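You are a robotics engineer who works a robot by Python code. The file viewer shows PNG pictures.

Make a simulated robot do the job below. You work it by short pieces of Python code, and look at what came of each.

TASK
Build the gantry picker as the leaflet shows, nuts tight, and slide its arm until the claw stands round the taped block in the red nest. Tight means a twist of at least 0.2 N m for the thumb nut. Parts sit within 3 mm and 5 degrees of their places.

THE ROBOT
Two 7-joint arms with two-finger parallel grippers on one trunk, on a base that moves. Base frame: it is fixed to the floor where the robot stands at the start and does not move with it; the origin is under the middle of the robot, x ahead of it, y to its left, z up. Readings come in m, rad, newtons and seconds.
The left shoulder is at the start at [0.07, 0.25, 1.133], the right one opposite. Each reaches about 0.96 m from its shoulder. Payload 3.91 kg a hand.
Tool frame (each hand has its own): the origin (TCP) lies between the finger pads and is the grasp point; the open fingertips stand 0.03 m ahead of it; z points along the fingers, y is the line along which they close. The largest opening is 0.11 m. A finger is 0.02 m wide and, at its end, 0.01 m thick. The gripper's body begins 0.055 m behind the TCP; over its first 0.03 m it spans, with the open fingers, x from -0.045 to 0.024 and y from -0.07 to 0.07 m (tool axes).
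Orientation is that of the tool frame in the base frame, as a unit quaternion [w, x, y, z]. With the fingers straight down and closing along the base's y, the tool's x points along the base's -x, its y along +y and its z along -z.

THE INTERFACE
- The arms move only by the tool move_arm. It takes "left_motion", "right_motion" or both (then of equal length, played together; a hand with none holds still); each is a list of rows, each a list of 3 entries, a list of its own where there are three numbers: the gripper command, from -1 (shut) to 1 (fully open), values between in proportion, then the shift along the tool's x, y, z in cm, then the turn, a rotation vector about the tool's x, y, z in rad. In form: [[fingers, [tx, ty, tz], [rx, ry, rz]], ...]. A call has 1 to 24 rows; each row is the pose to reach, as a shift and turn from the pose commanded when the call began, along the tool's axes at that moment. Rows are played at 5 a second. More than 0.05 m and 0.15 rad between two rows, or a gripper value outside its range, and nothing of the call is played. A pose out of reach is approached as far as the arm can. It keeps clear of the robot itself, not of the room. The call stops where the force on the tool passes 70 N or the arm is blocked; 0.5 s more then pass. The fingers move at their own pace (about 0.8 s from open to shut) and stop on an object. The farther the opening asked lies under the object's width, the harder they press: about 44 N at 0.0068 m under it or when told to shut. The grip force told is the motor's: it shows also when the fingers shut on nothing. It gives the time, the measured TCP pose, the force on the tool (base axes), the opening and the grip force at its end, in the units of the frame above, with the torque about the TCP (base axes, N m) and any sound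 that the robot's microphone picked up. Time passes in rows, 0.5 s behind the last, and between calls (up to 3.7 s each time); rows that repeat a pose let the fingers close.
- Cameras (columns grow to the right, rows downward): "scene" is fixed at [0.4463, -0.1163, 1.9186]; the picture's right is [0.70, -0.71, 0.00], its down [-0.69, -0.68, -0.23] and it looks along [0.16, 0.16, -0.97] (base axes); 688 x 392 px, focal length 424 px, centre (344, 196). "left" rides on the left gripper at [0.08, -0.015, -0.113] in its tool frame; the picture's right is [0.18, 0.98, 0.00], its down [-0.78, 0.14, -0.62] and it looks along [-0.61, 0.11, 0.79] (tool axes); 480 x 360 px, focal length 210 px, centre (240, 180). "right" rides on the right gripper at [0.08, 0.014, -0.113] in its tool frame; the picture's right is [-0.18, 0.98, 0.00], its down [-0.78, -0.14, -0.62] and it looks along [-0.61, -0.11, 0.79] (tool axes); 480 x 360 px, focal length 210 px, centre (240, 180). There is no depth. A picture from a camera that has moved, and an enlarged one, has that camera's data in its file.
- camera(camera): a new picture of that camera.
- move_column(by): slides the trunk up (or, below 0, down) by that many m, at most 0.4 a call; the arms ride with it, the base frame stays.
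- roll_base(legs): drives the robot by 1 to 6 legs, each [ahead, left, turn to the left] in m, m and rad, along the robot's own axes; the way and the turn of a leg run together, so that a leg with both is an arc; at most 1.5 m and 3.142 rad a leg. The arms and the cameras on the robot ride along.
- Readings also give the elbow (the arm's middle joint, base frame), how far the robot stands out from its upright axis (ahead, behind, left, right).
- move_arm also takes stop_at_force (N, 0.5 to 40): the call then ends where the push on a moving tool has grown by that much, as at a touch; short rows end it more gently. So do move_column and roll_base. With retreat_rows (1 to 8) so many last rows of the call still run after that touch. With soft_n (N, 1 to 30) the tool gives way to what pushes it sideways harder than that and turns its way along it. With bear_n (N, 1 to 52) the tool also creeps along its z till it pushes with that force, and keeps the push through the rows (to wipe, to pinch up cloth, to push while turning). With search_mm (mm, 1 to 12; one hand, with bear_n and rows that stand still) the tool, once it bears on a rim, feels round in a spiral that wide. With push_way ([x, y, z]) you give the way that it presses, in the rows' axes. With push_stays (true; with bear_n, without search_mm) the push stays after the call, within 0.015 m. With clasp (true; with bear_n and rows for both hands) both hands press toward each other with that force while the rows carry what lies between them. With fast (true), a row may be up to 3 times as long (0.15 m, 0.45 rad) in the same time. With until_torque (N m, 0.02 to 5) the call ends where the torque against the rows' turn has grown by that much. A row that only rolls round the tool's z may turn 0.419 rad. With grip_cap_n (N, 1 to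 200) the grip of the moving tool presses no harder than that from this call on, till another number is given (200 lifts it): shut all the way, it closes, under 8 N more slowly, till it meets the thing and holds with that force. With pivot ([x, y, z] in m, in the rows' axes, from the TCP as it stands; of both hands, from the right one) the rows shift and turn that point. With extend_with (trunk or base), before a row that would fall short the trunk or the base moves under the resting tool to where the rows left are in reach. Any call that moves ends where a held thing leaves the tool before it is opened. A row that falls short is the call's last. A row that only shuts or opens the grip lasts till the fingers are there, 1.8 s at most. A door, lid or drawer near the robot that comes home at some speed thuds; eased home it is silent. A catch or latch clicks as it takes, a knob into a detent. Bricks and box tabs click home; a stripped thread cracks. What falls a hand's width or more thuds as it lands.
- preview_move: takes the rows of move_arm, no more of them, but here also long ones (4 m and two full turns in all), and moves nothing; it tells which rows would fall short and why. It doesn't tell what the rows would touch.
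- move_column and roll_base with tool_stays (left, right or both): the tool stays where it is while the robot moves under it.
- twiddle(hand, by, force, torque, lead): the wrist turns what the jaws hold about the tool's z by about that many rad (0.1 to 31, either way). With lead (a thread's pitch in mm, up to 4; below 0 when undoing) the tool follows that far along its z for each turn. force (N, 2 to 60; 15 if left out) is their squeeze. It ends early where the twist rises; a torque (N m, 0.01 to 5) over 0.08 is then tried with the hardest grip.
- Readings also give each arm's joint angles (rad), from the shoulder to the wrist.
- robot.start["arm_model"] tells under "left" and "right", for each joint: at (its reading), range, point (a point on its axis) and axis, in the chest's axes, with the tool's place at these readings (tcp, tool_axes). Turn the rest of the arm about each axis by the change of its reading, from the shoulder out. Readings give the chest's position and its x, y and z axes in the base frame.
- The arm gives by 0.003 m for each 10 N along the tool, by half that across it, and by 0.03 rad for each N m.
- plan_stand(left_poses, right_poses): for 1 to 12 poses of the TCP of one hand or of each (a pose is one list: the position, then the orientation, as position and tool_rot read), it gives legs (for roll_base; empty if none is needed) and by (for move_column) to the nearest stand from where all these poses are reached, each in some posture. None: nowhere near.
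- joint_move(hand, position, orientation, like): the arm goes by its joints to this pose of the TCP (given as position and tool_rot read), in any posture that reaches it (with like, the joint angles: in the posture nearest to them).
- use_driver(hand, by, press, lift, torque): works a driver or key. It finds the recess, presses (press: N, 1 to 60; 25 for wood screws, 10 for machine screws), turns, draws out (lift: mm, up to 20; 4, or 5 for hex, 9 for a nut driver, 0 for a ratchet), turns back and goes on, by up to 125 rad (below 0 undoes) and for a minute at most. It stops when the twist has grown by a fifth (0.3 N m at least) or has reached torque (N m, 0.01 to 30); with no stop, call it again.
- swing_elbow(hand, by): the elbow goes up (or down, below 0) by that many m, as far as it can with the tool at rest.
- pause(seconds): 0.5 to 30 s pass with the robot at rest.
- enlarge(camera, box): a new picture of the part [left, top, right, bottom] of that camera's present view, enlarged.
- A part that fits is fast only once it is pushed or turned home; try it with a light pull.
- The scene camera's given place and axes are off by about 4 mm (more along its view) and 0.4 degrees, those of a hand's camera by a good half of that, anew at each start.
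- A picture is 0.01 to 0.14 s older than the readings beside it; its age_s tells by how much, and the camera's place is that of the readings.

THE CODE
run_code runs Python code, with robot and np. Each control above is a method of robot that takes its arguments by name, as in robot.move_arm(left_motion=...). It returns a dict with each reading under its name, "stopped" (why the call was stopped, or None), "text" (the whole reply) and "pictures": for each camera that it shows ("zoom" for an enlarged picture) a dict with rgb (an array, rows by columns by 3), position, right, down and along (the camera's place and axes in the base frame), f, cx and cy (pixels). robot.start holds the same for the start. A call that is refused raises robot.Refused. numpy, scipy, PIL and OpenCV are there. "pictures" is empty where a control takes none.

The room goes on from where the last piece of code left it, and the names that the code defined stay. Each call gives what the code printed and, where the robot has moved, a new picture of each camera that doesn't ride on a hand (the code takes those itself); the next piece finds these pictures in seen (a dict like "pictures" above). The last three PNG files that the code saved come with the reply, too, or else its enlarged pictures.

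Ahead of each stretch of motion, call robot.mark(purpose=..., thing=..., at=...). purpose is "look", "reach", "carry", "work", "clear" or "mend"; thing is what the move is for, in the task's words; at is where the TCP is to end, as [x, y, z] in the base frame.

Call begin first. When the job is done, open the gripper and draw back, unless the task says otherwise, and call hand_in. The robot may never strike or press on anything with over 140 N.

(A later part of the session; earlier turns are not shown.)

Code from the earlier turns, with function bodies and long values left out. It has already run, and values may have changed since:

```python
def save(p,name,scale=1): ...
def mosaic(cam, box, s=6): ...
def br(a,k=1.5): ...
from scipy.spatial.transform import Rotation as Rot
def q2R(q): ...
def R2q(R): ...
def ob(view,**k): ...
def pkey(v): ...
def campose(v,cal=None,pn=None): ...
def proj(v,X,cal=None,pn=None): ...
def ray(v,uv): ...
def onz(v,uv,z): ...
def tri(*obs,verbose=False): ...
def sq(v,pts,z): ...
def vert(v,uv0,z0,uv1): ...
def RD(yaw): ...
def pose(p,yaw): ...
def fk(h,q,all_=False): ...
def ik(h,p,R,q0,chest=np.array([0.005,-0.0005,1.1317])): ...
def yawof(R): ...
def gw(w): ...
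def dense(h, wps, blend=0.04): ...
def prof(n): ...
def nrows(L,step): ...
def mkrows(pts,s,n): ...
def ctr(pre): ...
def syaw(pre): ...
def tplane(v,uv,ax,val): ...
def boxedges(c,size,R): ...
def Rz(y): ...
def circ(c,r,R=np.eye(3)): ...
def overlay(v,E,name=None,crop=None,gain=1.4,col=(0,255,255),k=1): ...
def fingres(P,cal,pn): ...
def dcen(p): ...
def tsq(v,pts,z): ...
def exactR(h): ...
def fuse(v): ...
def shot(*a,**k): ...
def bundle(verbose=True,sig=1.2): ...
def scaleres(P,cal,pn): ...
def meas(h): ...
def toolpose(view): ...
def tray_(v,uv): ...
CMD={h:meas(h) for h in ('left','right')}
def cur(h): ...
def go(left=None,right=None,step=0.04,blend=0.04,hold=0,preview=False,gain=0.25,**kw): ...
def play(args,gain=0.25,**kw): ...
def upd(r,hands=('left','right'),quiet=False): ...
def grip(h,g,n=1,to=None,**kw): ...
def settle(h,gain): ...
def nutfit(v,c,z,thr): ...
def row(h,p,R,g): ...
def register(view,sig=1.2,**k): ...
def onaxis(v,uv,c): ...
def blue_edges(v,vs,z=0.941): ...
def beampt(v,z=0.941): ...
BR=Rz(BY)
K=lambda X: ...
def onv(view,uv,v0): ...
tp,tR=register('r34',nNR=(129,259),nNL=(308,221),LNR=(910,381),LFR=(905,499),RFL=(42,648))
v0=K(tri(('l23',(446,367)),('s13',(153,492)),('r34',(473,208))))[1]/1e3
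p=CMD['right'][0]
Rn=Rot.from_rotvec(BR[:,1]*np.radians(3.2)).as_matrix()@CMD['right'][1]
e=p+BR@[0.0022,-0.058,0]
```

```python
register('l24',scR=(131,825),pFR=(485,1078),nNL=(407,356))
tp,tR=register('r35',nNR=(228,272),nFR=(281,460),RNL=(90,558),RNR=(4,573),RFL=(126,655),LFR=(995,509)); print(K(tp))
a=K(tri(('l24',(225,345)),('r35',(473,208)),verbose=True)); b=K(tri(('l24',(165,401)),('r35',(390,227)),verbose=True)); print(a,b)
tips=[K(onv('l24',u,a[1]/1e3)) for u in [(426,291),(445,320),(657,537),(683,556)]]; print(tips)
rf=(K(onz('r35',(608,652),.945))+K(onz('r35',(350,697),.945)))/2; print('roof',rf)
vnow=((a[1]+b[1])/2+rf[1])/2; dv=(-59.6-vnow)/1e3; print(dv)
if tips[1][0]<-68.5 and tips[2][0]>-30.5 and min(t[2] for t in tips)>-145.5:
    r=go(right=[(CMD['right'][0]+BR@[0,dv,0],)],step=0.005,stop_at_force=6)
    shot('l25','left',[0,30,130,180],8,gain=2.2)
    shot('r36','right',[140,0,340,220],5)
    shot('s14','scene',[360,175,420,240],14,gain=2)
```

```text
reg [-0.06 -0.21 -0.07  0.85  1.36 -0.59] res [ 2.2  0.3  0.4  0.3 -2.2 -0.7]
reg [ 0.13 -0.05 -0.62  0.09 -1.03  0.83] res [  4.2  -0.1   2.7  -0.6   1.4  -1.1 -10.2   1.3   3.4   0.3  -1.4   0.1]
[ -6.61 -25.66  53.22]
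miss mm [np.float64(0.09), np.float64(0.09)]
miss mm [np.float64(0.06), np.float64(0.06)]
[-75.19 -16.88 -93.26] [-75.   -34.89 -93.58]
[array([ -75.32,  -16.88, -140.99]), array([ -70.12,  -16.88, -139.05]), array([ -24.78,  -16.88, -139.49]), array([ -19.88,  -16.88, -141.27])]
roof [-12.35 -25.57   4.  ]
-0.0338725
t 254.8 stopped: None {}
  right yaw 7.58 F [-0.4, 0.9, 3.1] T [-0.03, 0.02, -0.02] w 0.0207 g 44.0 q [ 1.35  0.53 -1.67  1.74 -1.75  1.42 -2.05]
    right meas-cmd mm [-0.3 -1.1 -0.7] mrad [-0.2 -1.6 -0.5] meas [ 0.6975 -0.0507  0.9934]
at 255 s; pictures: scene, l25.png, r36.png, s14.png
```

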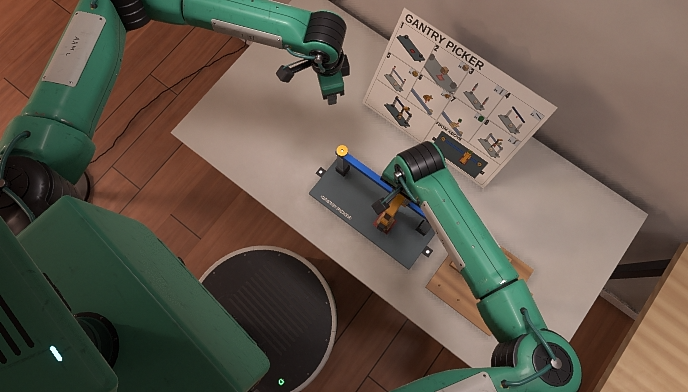

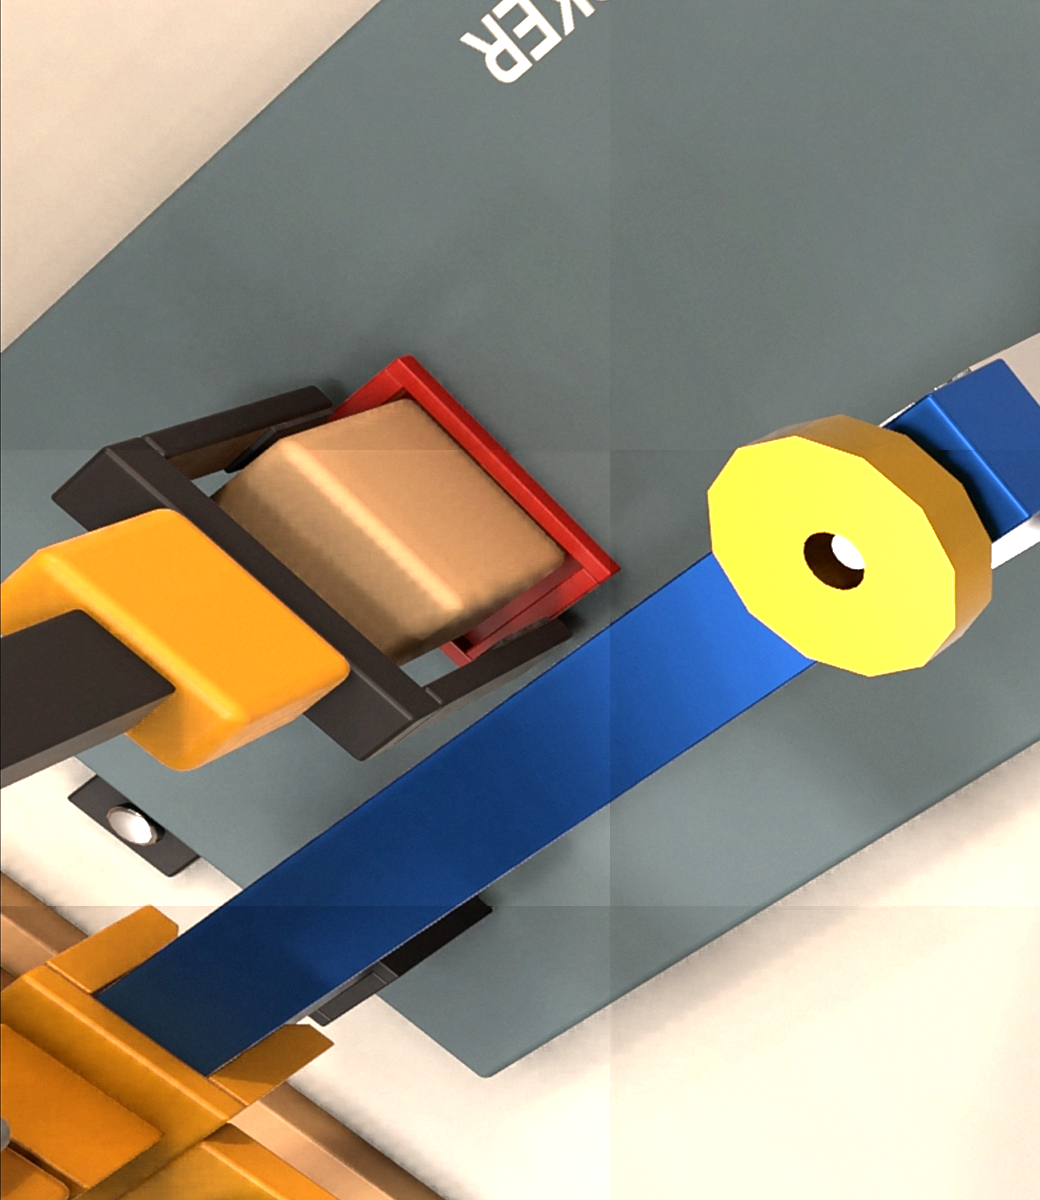

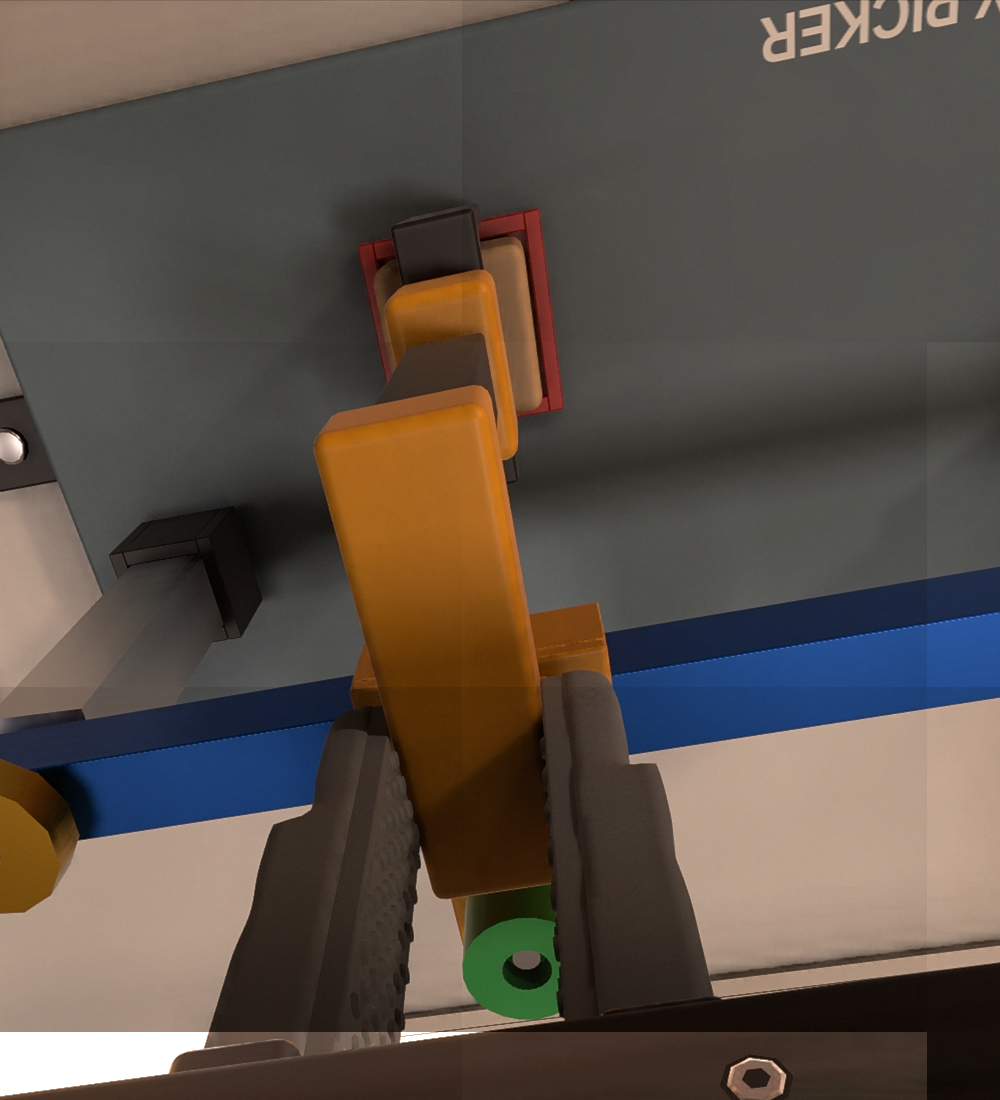

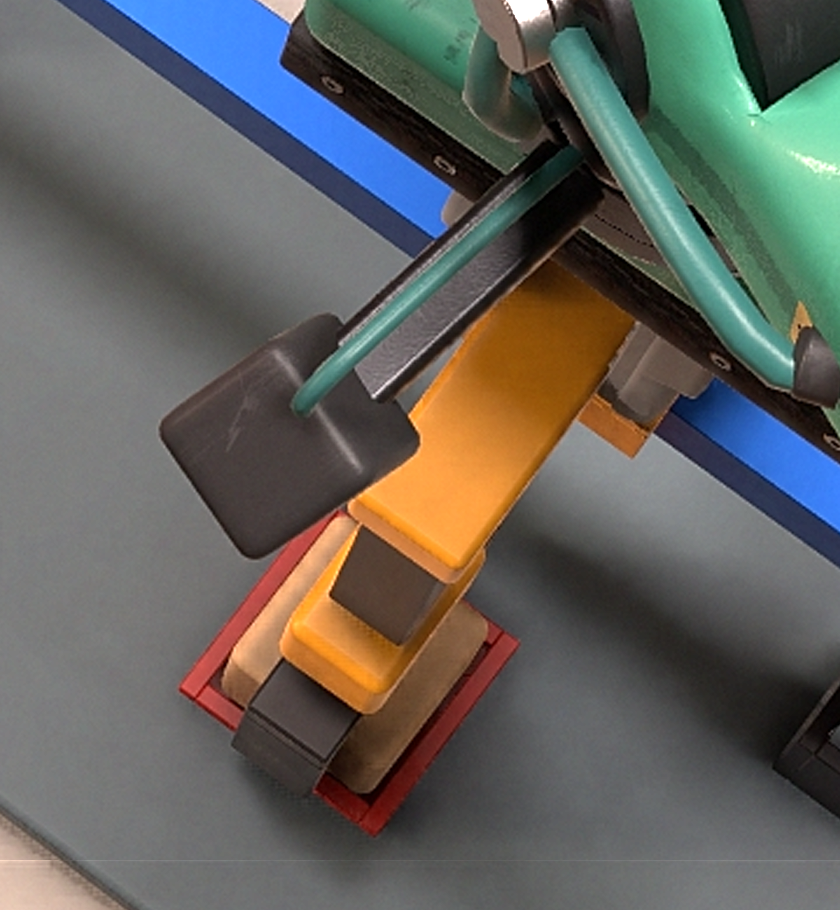

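```python
register('l25',scR=(132,825),pFR=(486,1078),nNL=(401,357),nFL=(615,574))
tp,tR=register('r36',nNR=(359,247),nNL=(541,209),nFL=(564,408),RNL=(210,536),RNR=(109,555),RFL=(241,637),scR=(9,446)); print(K(tp))
a=K(tri(('l25',(108,448)),('r36',(473,208)),('s14',(245,707)),verbose=True)); b=K(tri(('l25',(50,497)),('r36',(390,227)),('s14',(322,763)),verbose=True)); print(a,b,(a+b)/2)
rf=(K(onz('r36',(608,652),.945))+K(onz('r36',(350,697),.945)))/2; print('roof',rf,'nest',K(ctr('n')))
```

```text
reg [ 0.59 -0.4   0.03 -0.13  0.66  0.44] res [ 0.3  1.3 -1.   0.8  1.3 -1.1 -0.1 -1.1]
reg [ 0.03 -0.26 -0.21  0.46  0.2  -0.37] res [-0.1 -0.7 -0.8 -0.9  0.1  0.4 -0.3  0.7  0.5 -0.6  0.9  0.5 -0.1  0.4]
[ -7.17 -59.69  52.4 ]
miss mm [np.float64(0.42), np.float64(0.05), np.float64(0.42)]
miss mm [np.float64(0.09), np.float64(0.41), np.float64(0.48)]
[-75.68 -51.02 -94.09] [-75.63 -68.58 -93.98] [-75.655 -59.8   -94.035]
roof [-13.185 -59.52    4.   ] nest [ -48.26  -59.71 -146.96]
at 255 s; pictures: none, as the robot has not moved
```

```python
robot.mark(purpose='clear',thing='arm',at=[0.72,-0.27,1.10])
r=grip('right',gw(0.05),n=2)
p=CMD['right'][0]
r=go(right=[([p[0]+0.003,p[1],1.07],),([0.72,-0.27,1.10],20,gw(0.07))],step=0.035,blend=0.03)
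shot('s15','scene',[315,130,455,260],9)
shot('l26','left',[0,30,150,210],7,gain=1.8)
shot('r37','right',[280,20,480,180],6,gain=1.8);
```

```text
t 255.6 stopped: None {'left_mean force': [-0.19, -0.03, 0.16], 'right_mean force': [0.05, 0.35, 0.7]}
  right yaw 7.58 F [0.4, -0.1, 1.1] T [-0.01, 0.02, 0.01] w 0.0499 g 0.1 q [ 1.35  0.53 -1.67  1.74 -1.75  1.42 -2.05]
    right meas-cmd mm [-0.6 -1.5 -1.8] mrad [-0.9 -2.  -0.7] meas [ 0.6973 -0.051   0.9923]
t 259.0 stopped: None {}
  right yaw 19.70 F [-0.8, 0.1, 0.3] T [-0.02, -0.01, -0.04] w 0.0697 g 0.0 q [ 1.52  1.   -1.6   1.83 -1.62  1.51 -2.66]
    right meas-cmd mm [-0.7  0.1 -0.1] mrad [-2.5  2.3 -5.1] meas [ 0.7193 -0.2699  1.0999]
at 259 s; pictures: scene, s15.png, l26.png, r37.png
```

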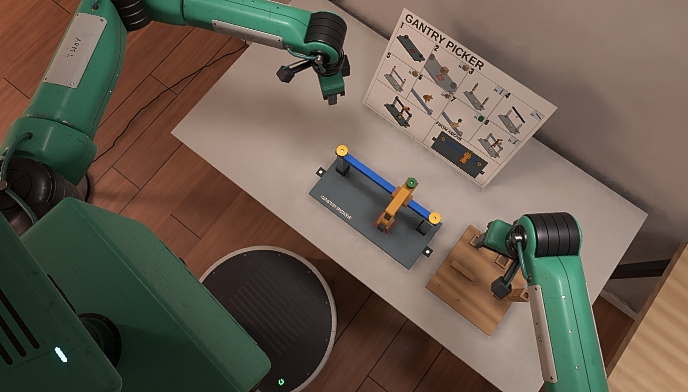

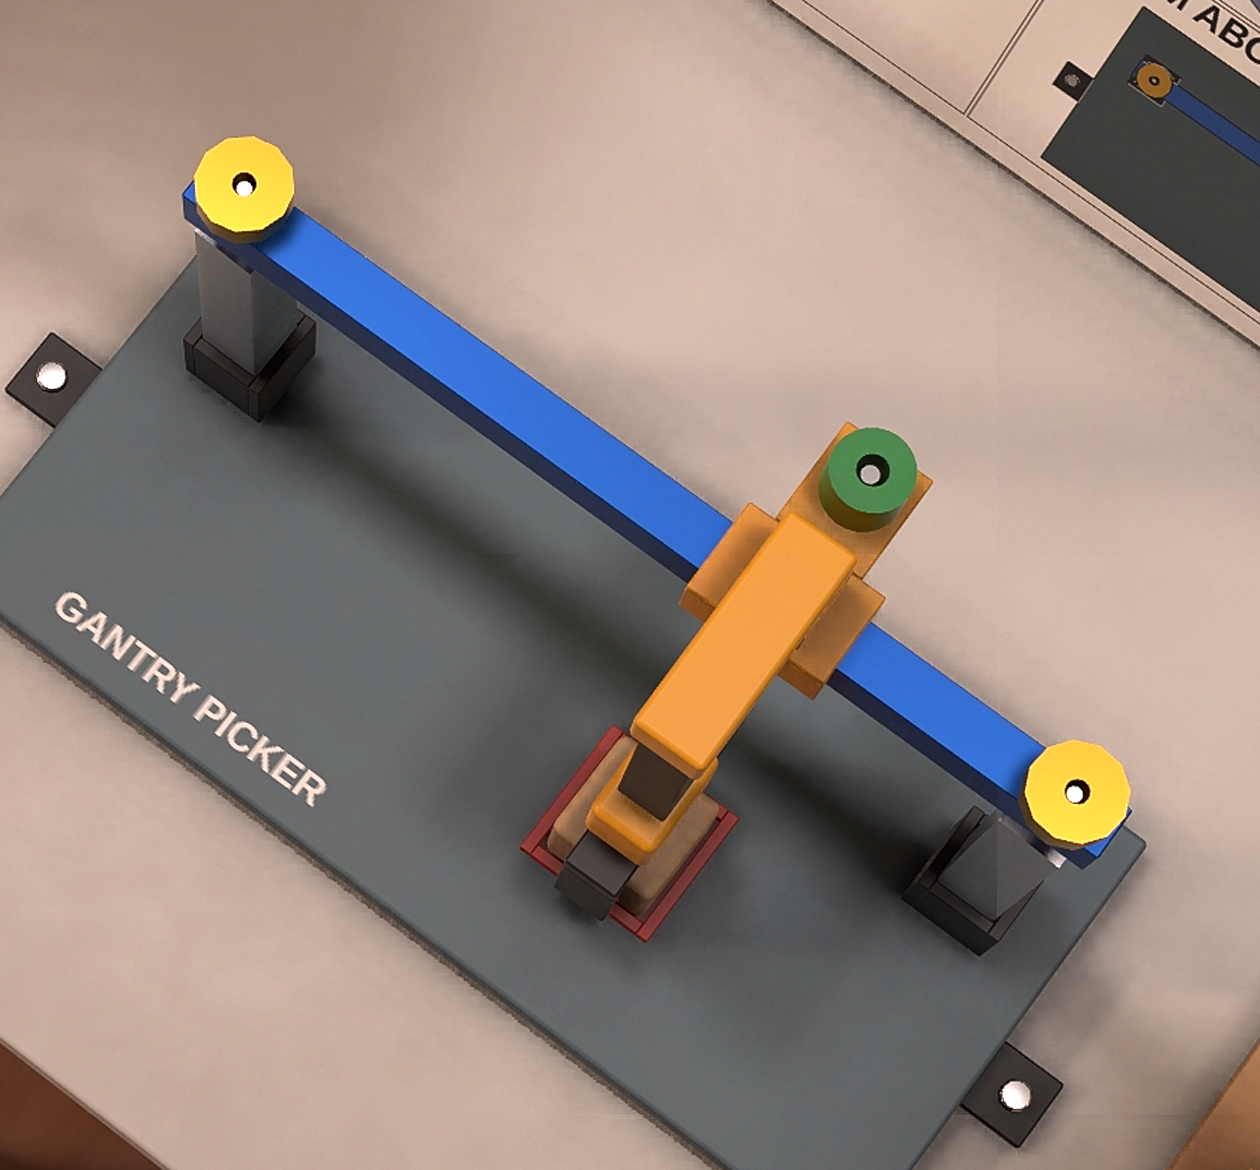

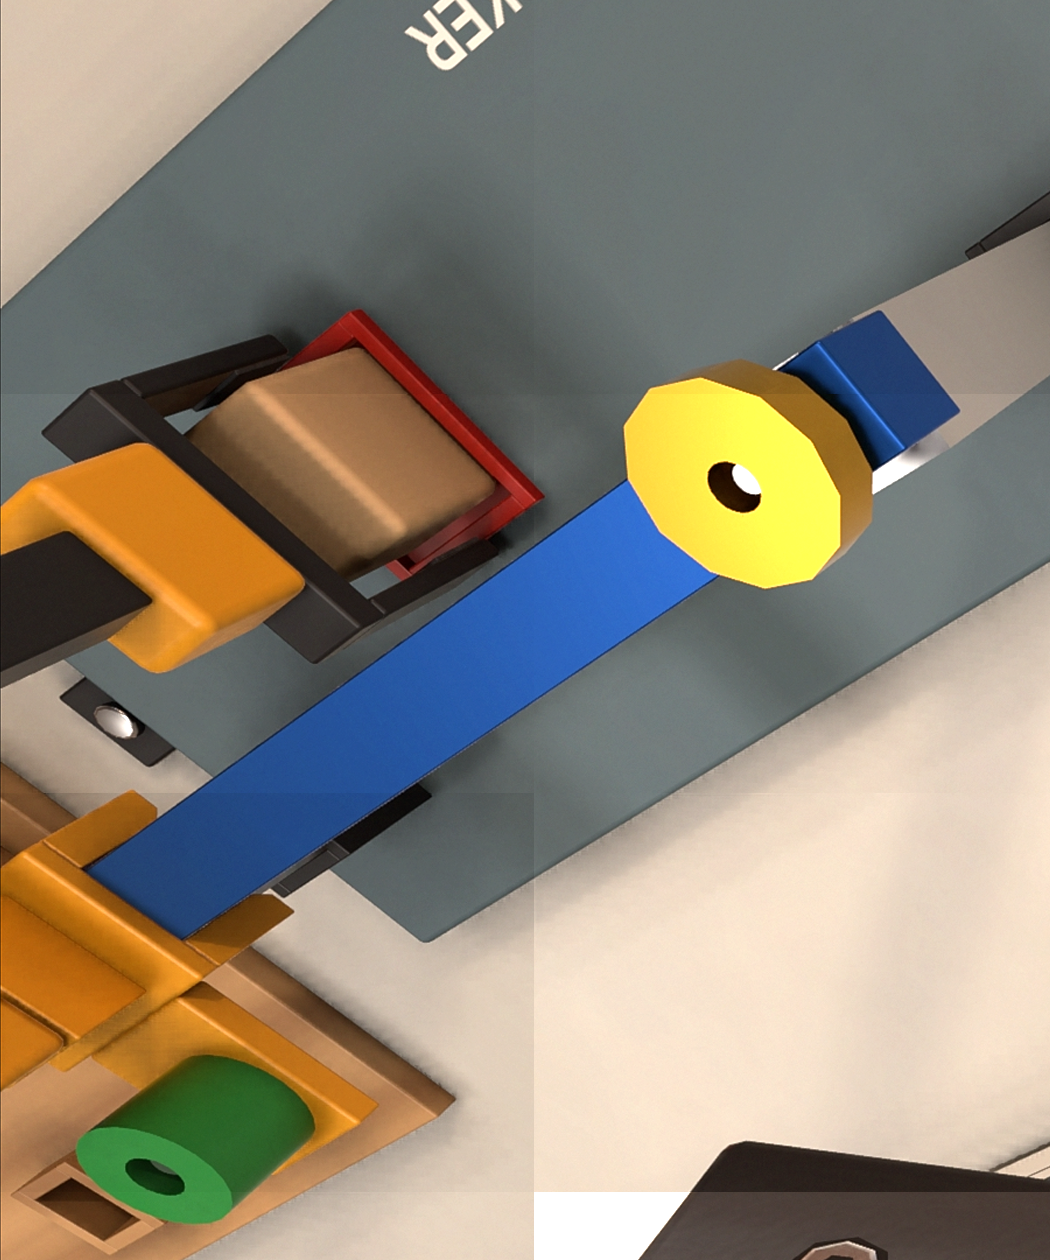

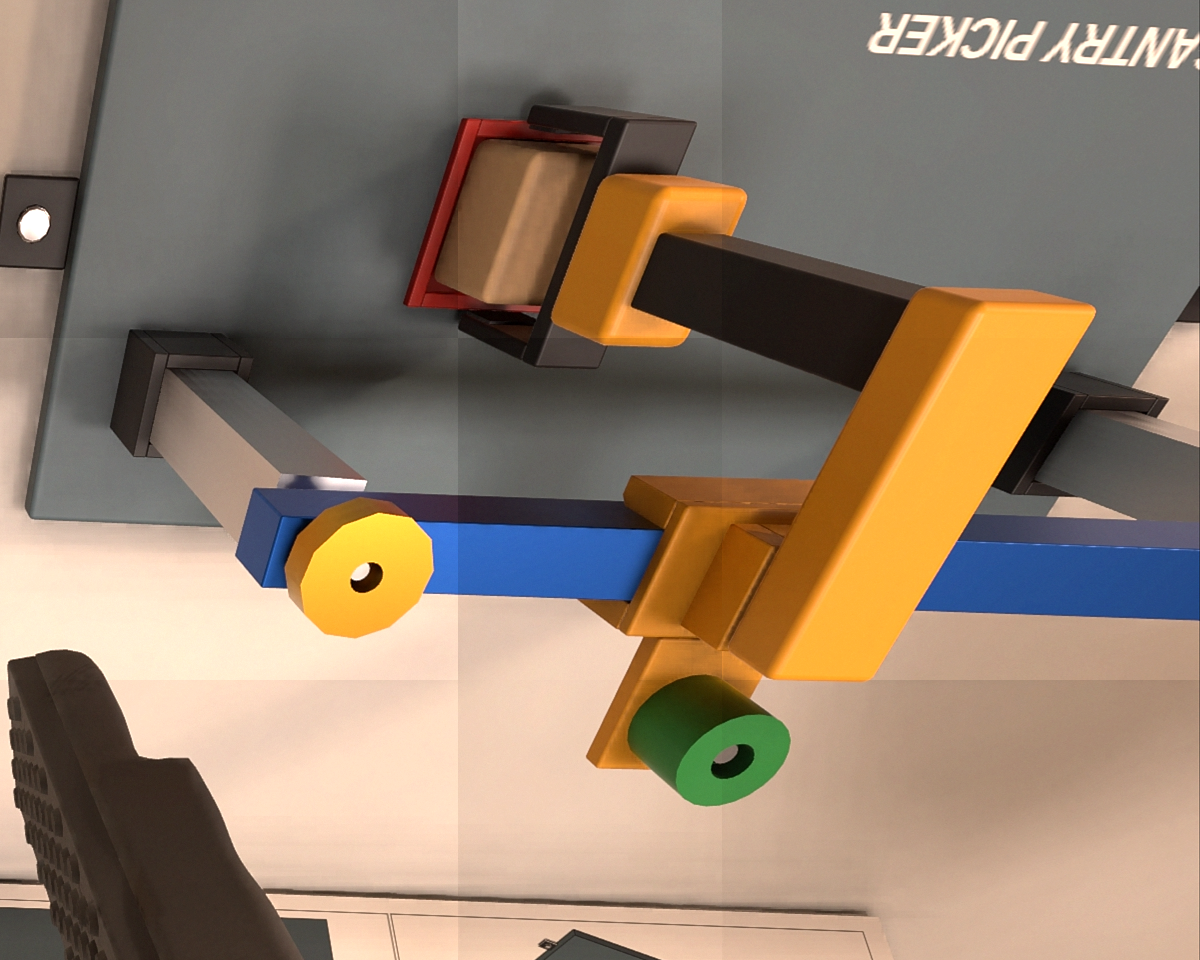

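```python
register('l26',scR=(115,720),pFR=(425,942),nNL=(352,311),nFL=(539,500))
register('r37',scR=(34,223),nNR=(468,118),nFR=(409,307),RNR=(155,353),RFR=(134,458),pFR=(33,519))
print('nutR',K(tri(('s15',(1077,792)),('r37',(367,577)),verbose=True)),'socket',K(ctr('R')))
print('nutL',K(tri(('s15',(244,184)),('l26',(734,487)),verbose=True)),'socket',K(ctr('L')))
print('green top',K(tri(('s15',(872,470)),('l26',(154,1177)),('r37',(732,761)),verbose=True)))
print('tail corner',K(tri(('s15',(934,481)),('r37',(598,768)))),K(tri(('s15',(848,421)),('l26',(360,1124)))))
print('yoke',K(tri(('l26',(40,432)),('r37',(625,120)))),K(tri(('l26',(91,388)),('r37',(697,121)))),K(tri(('l26',(315,664)),('r37',(534,367)))))
print('bar',K(tri(('s15',(701,770)),('r37',(968,303)))),K(tri(('s15',(856,556)),('r37',(771,681)))))
print('post top',K(tri(('s15',(1060,869)),('r37',(281,474)))),'beam end',K(tri(('s15',(1097,856)),('r37',(281,517)))))
print('block',[K(onz('r37',u,.8262)) for u in [(538,152),(484,305)]],'nest',K(ctr('n')))
```

```text
reg [ 0.5  -0.1  -0.2  -0.49  0.28 -0.1 ] res [ 0.2  1.5 -0.9  1.6  1.1 -2.1  0.1 -0.4]
reg [-0.16 -0.16  0.4  -0.16 -0.74 -0.4 ] res [ 0.9  1.2 -0.8  0.7 -1.2 -1.3  1.4  0.4  1.  -1.3 -1.7 -0.1]
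miss mm [np.float64(0.09), np.float64(0.09)]
nutR [  -0.9  -149.92   15.16] socket [  -0.74 -150.03 -117.8 ]
miss mm [np.float64(0.24), np.float64(0.24)]
nutL [  0.68 120.08  15.15] socket [   0.82  120.03 -117.84]
miss mm [np.float64(0.35), np.float64(0.29), np.float64(0.25)]
green top [ 34.57 -59.33  24.  ]
tail corner [ 47.99 -73.08   3.87] [ 47.98 -45.47   3.85]
yoke [-75.74 -69.49 -94.2 ] [-75.88 -51.92 -94.35] [-20.07 -68.69 -94.31]
bar [-57.99 -70.17  30.75] [ 10.86 -69.3   33.25]
post top [ -11.5  -160.03  -18.52] beam end [  -7.35 -164.57   -1.17]
block [array([ -66.96,  -77.11, -114.8 ]), array([ -31.13,  -77.26, -114.8 ])] nest [ -48.26  -59.71 -146.96]
at 259 s; pictures: none, as the robot has not moved
```

Request:
hand_in()

```text
Handed in.
```

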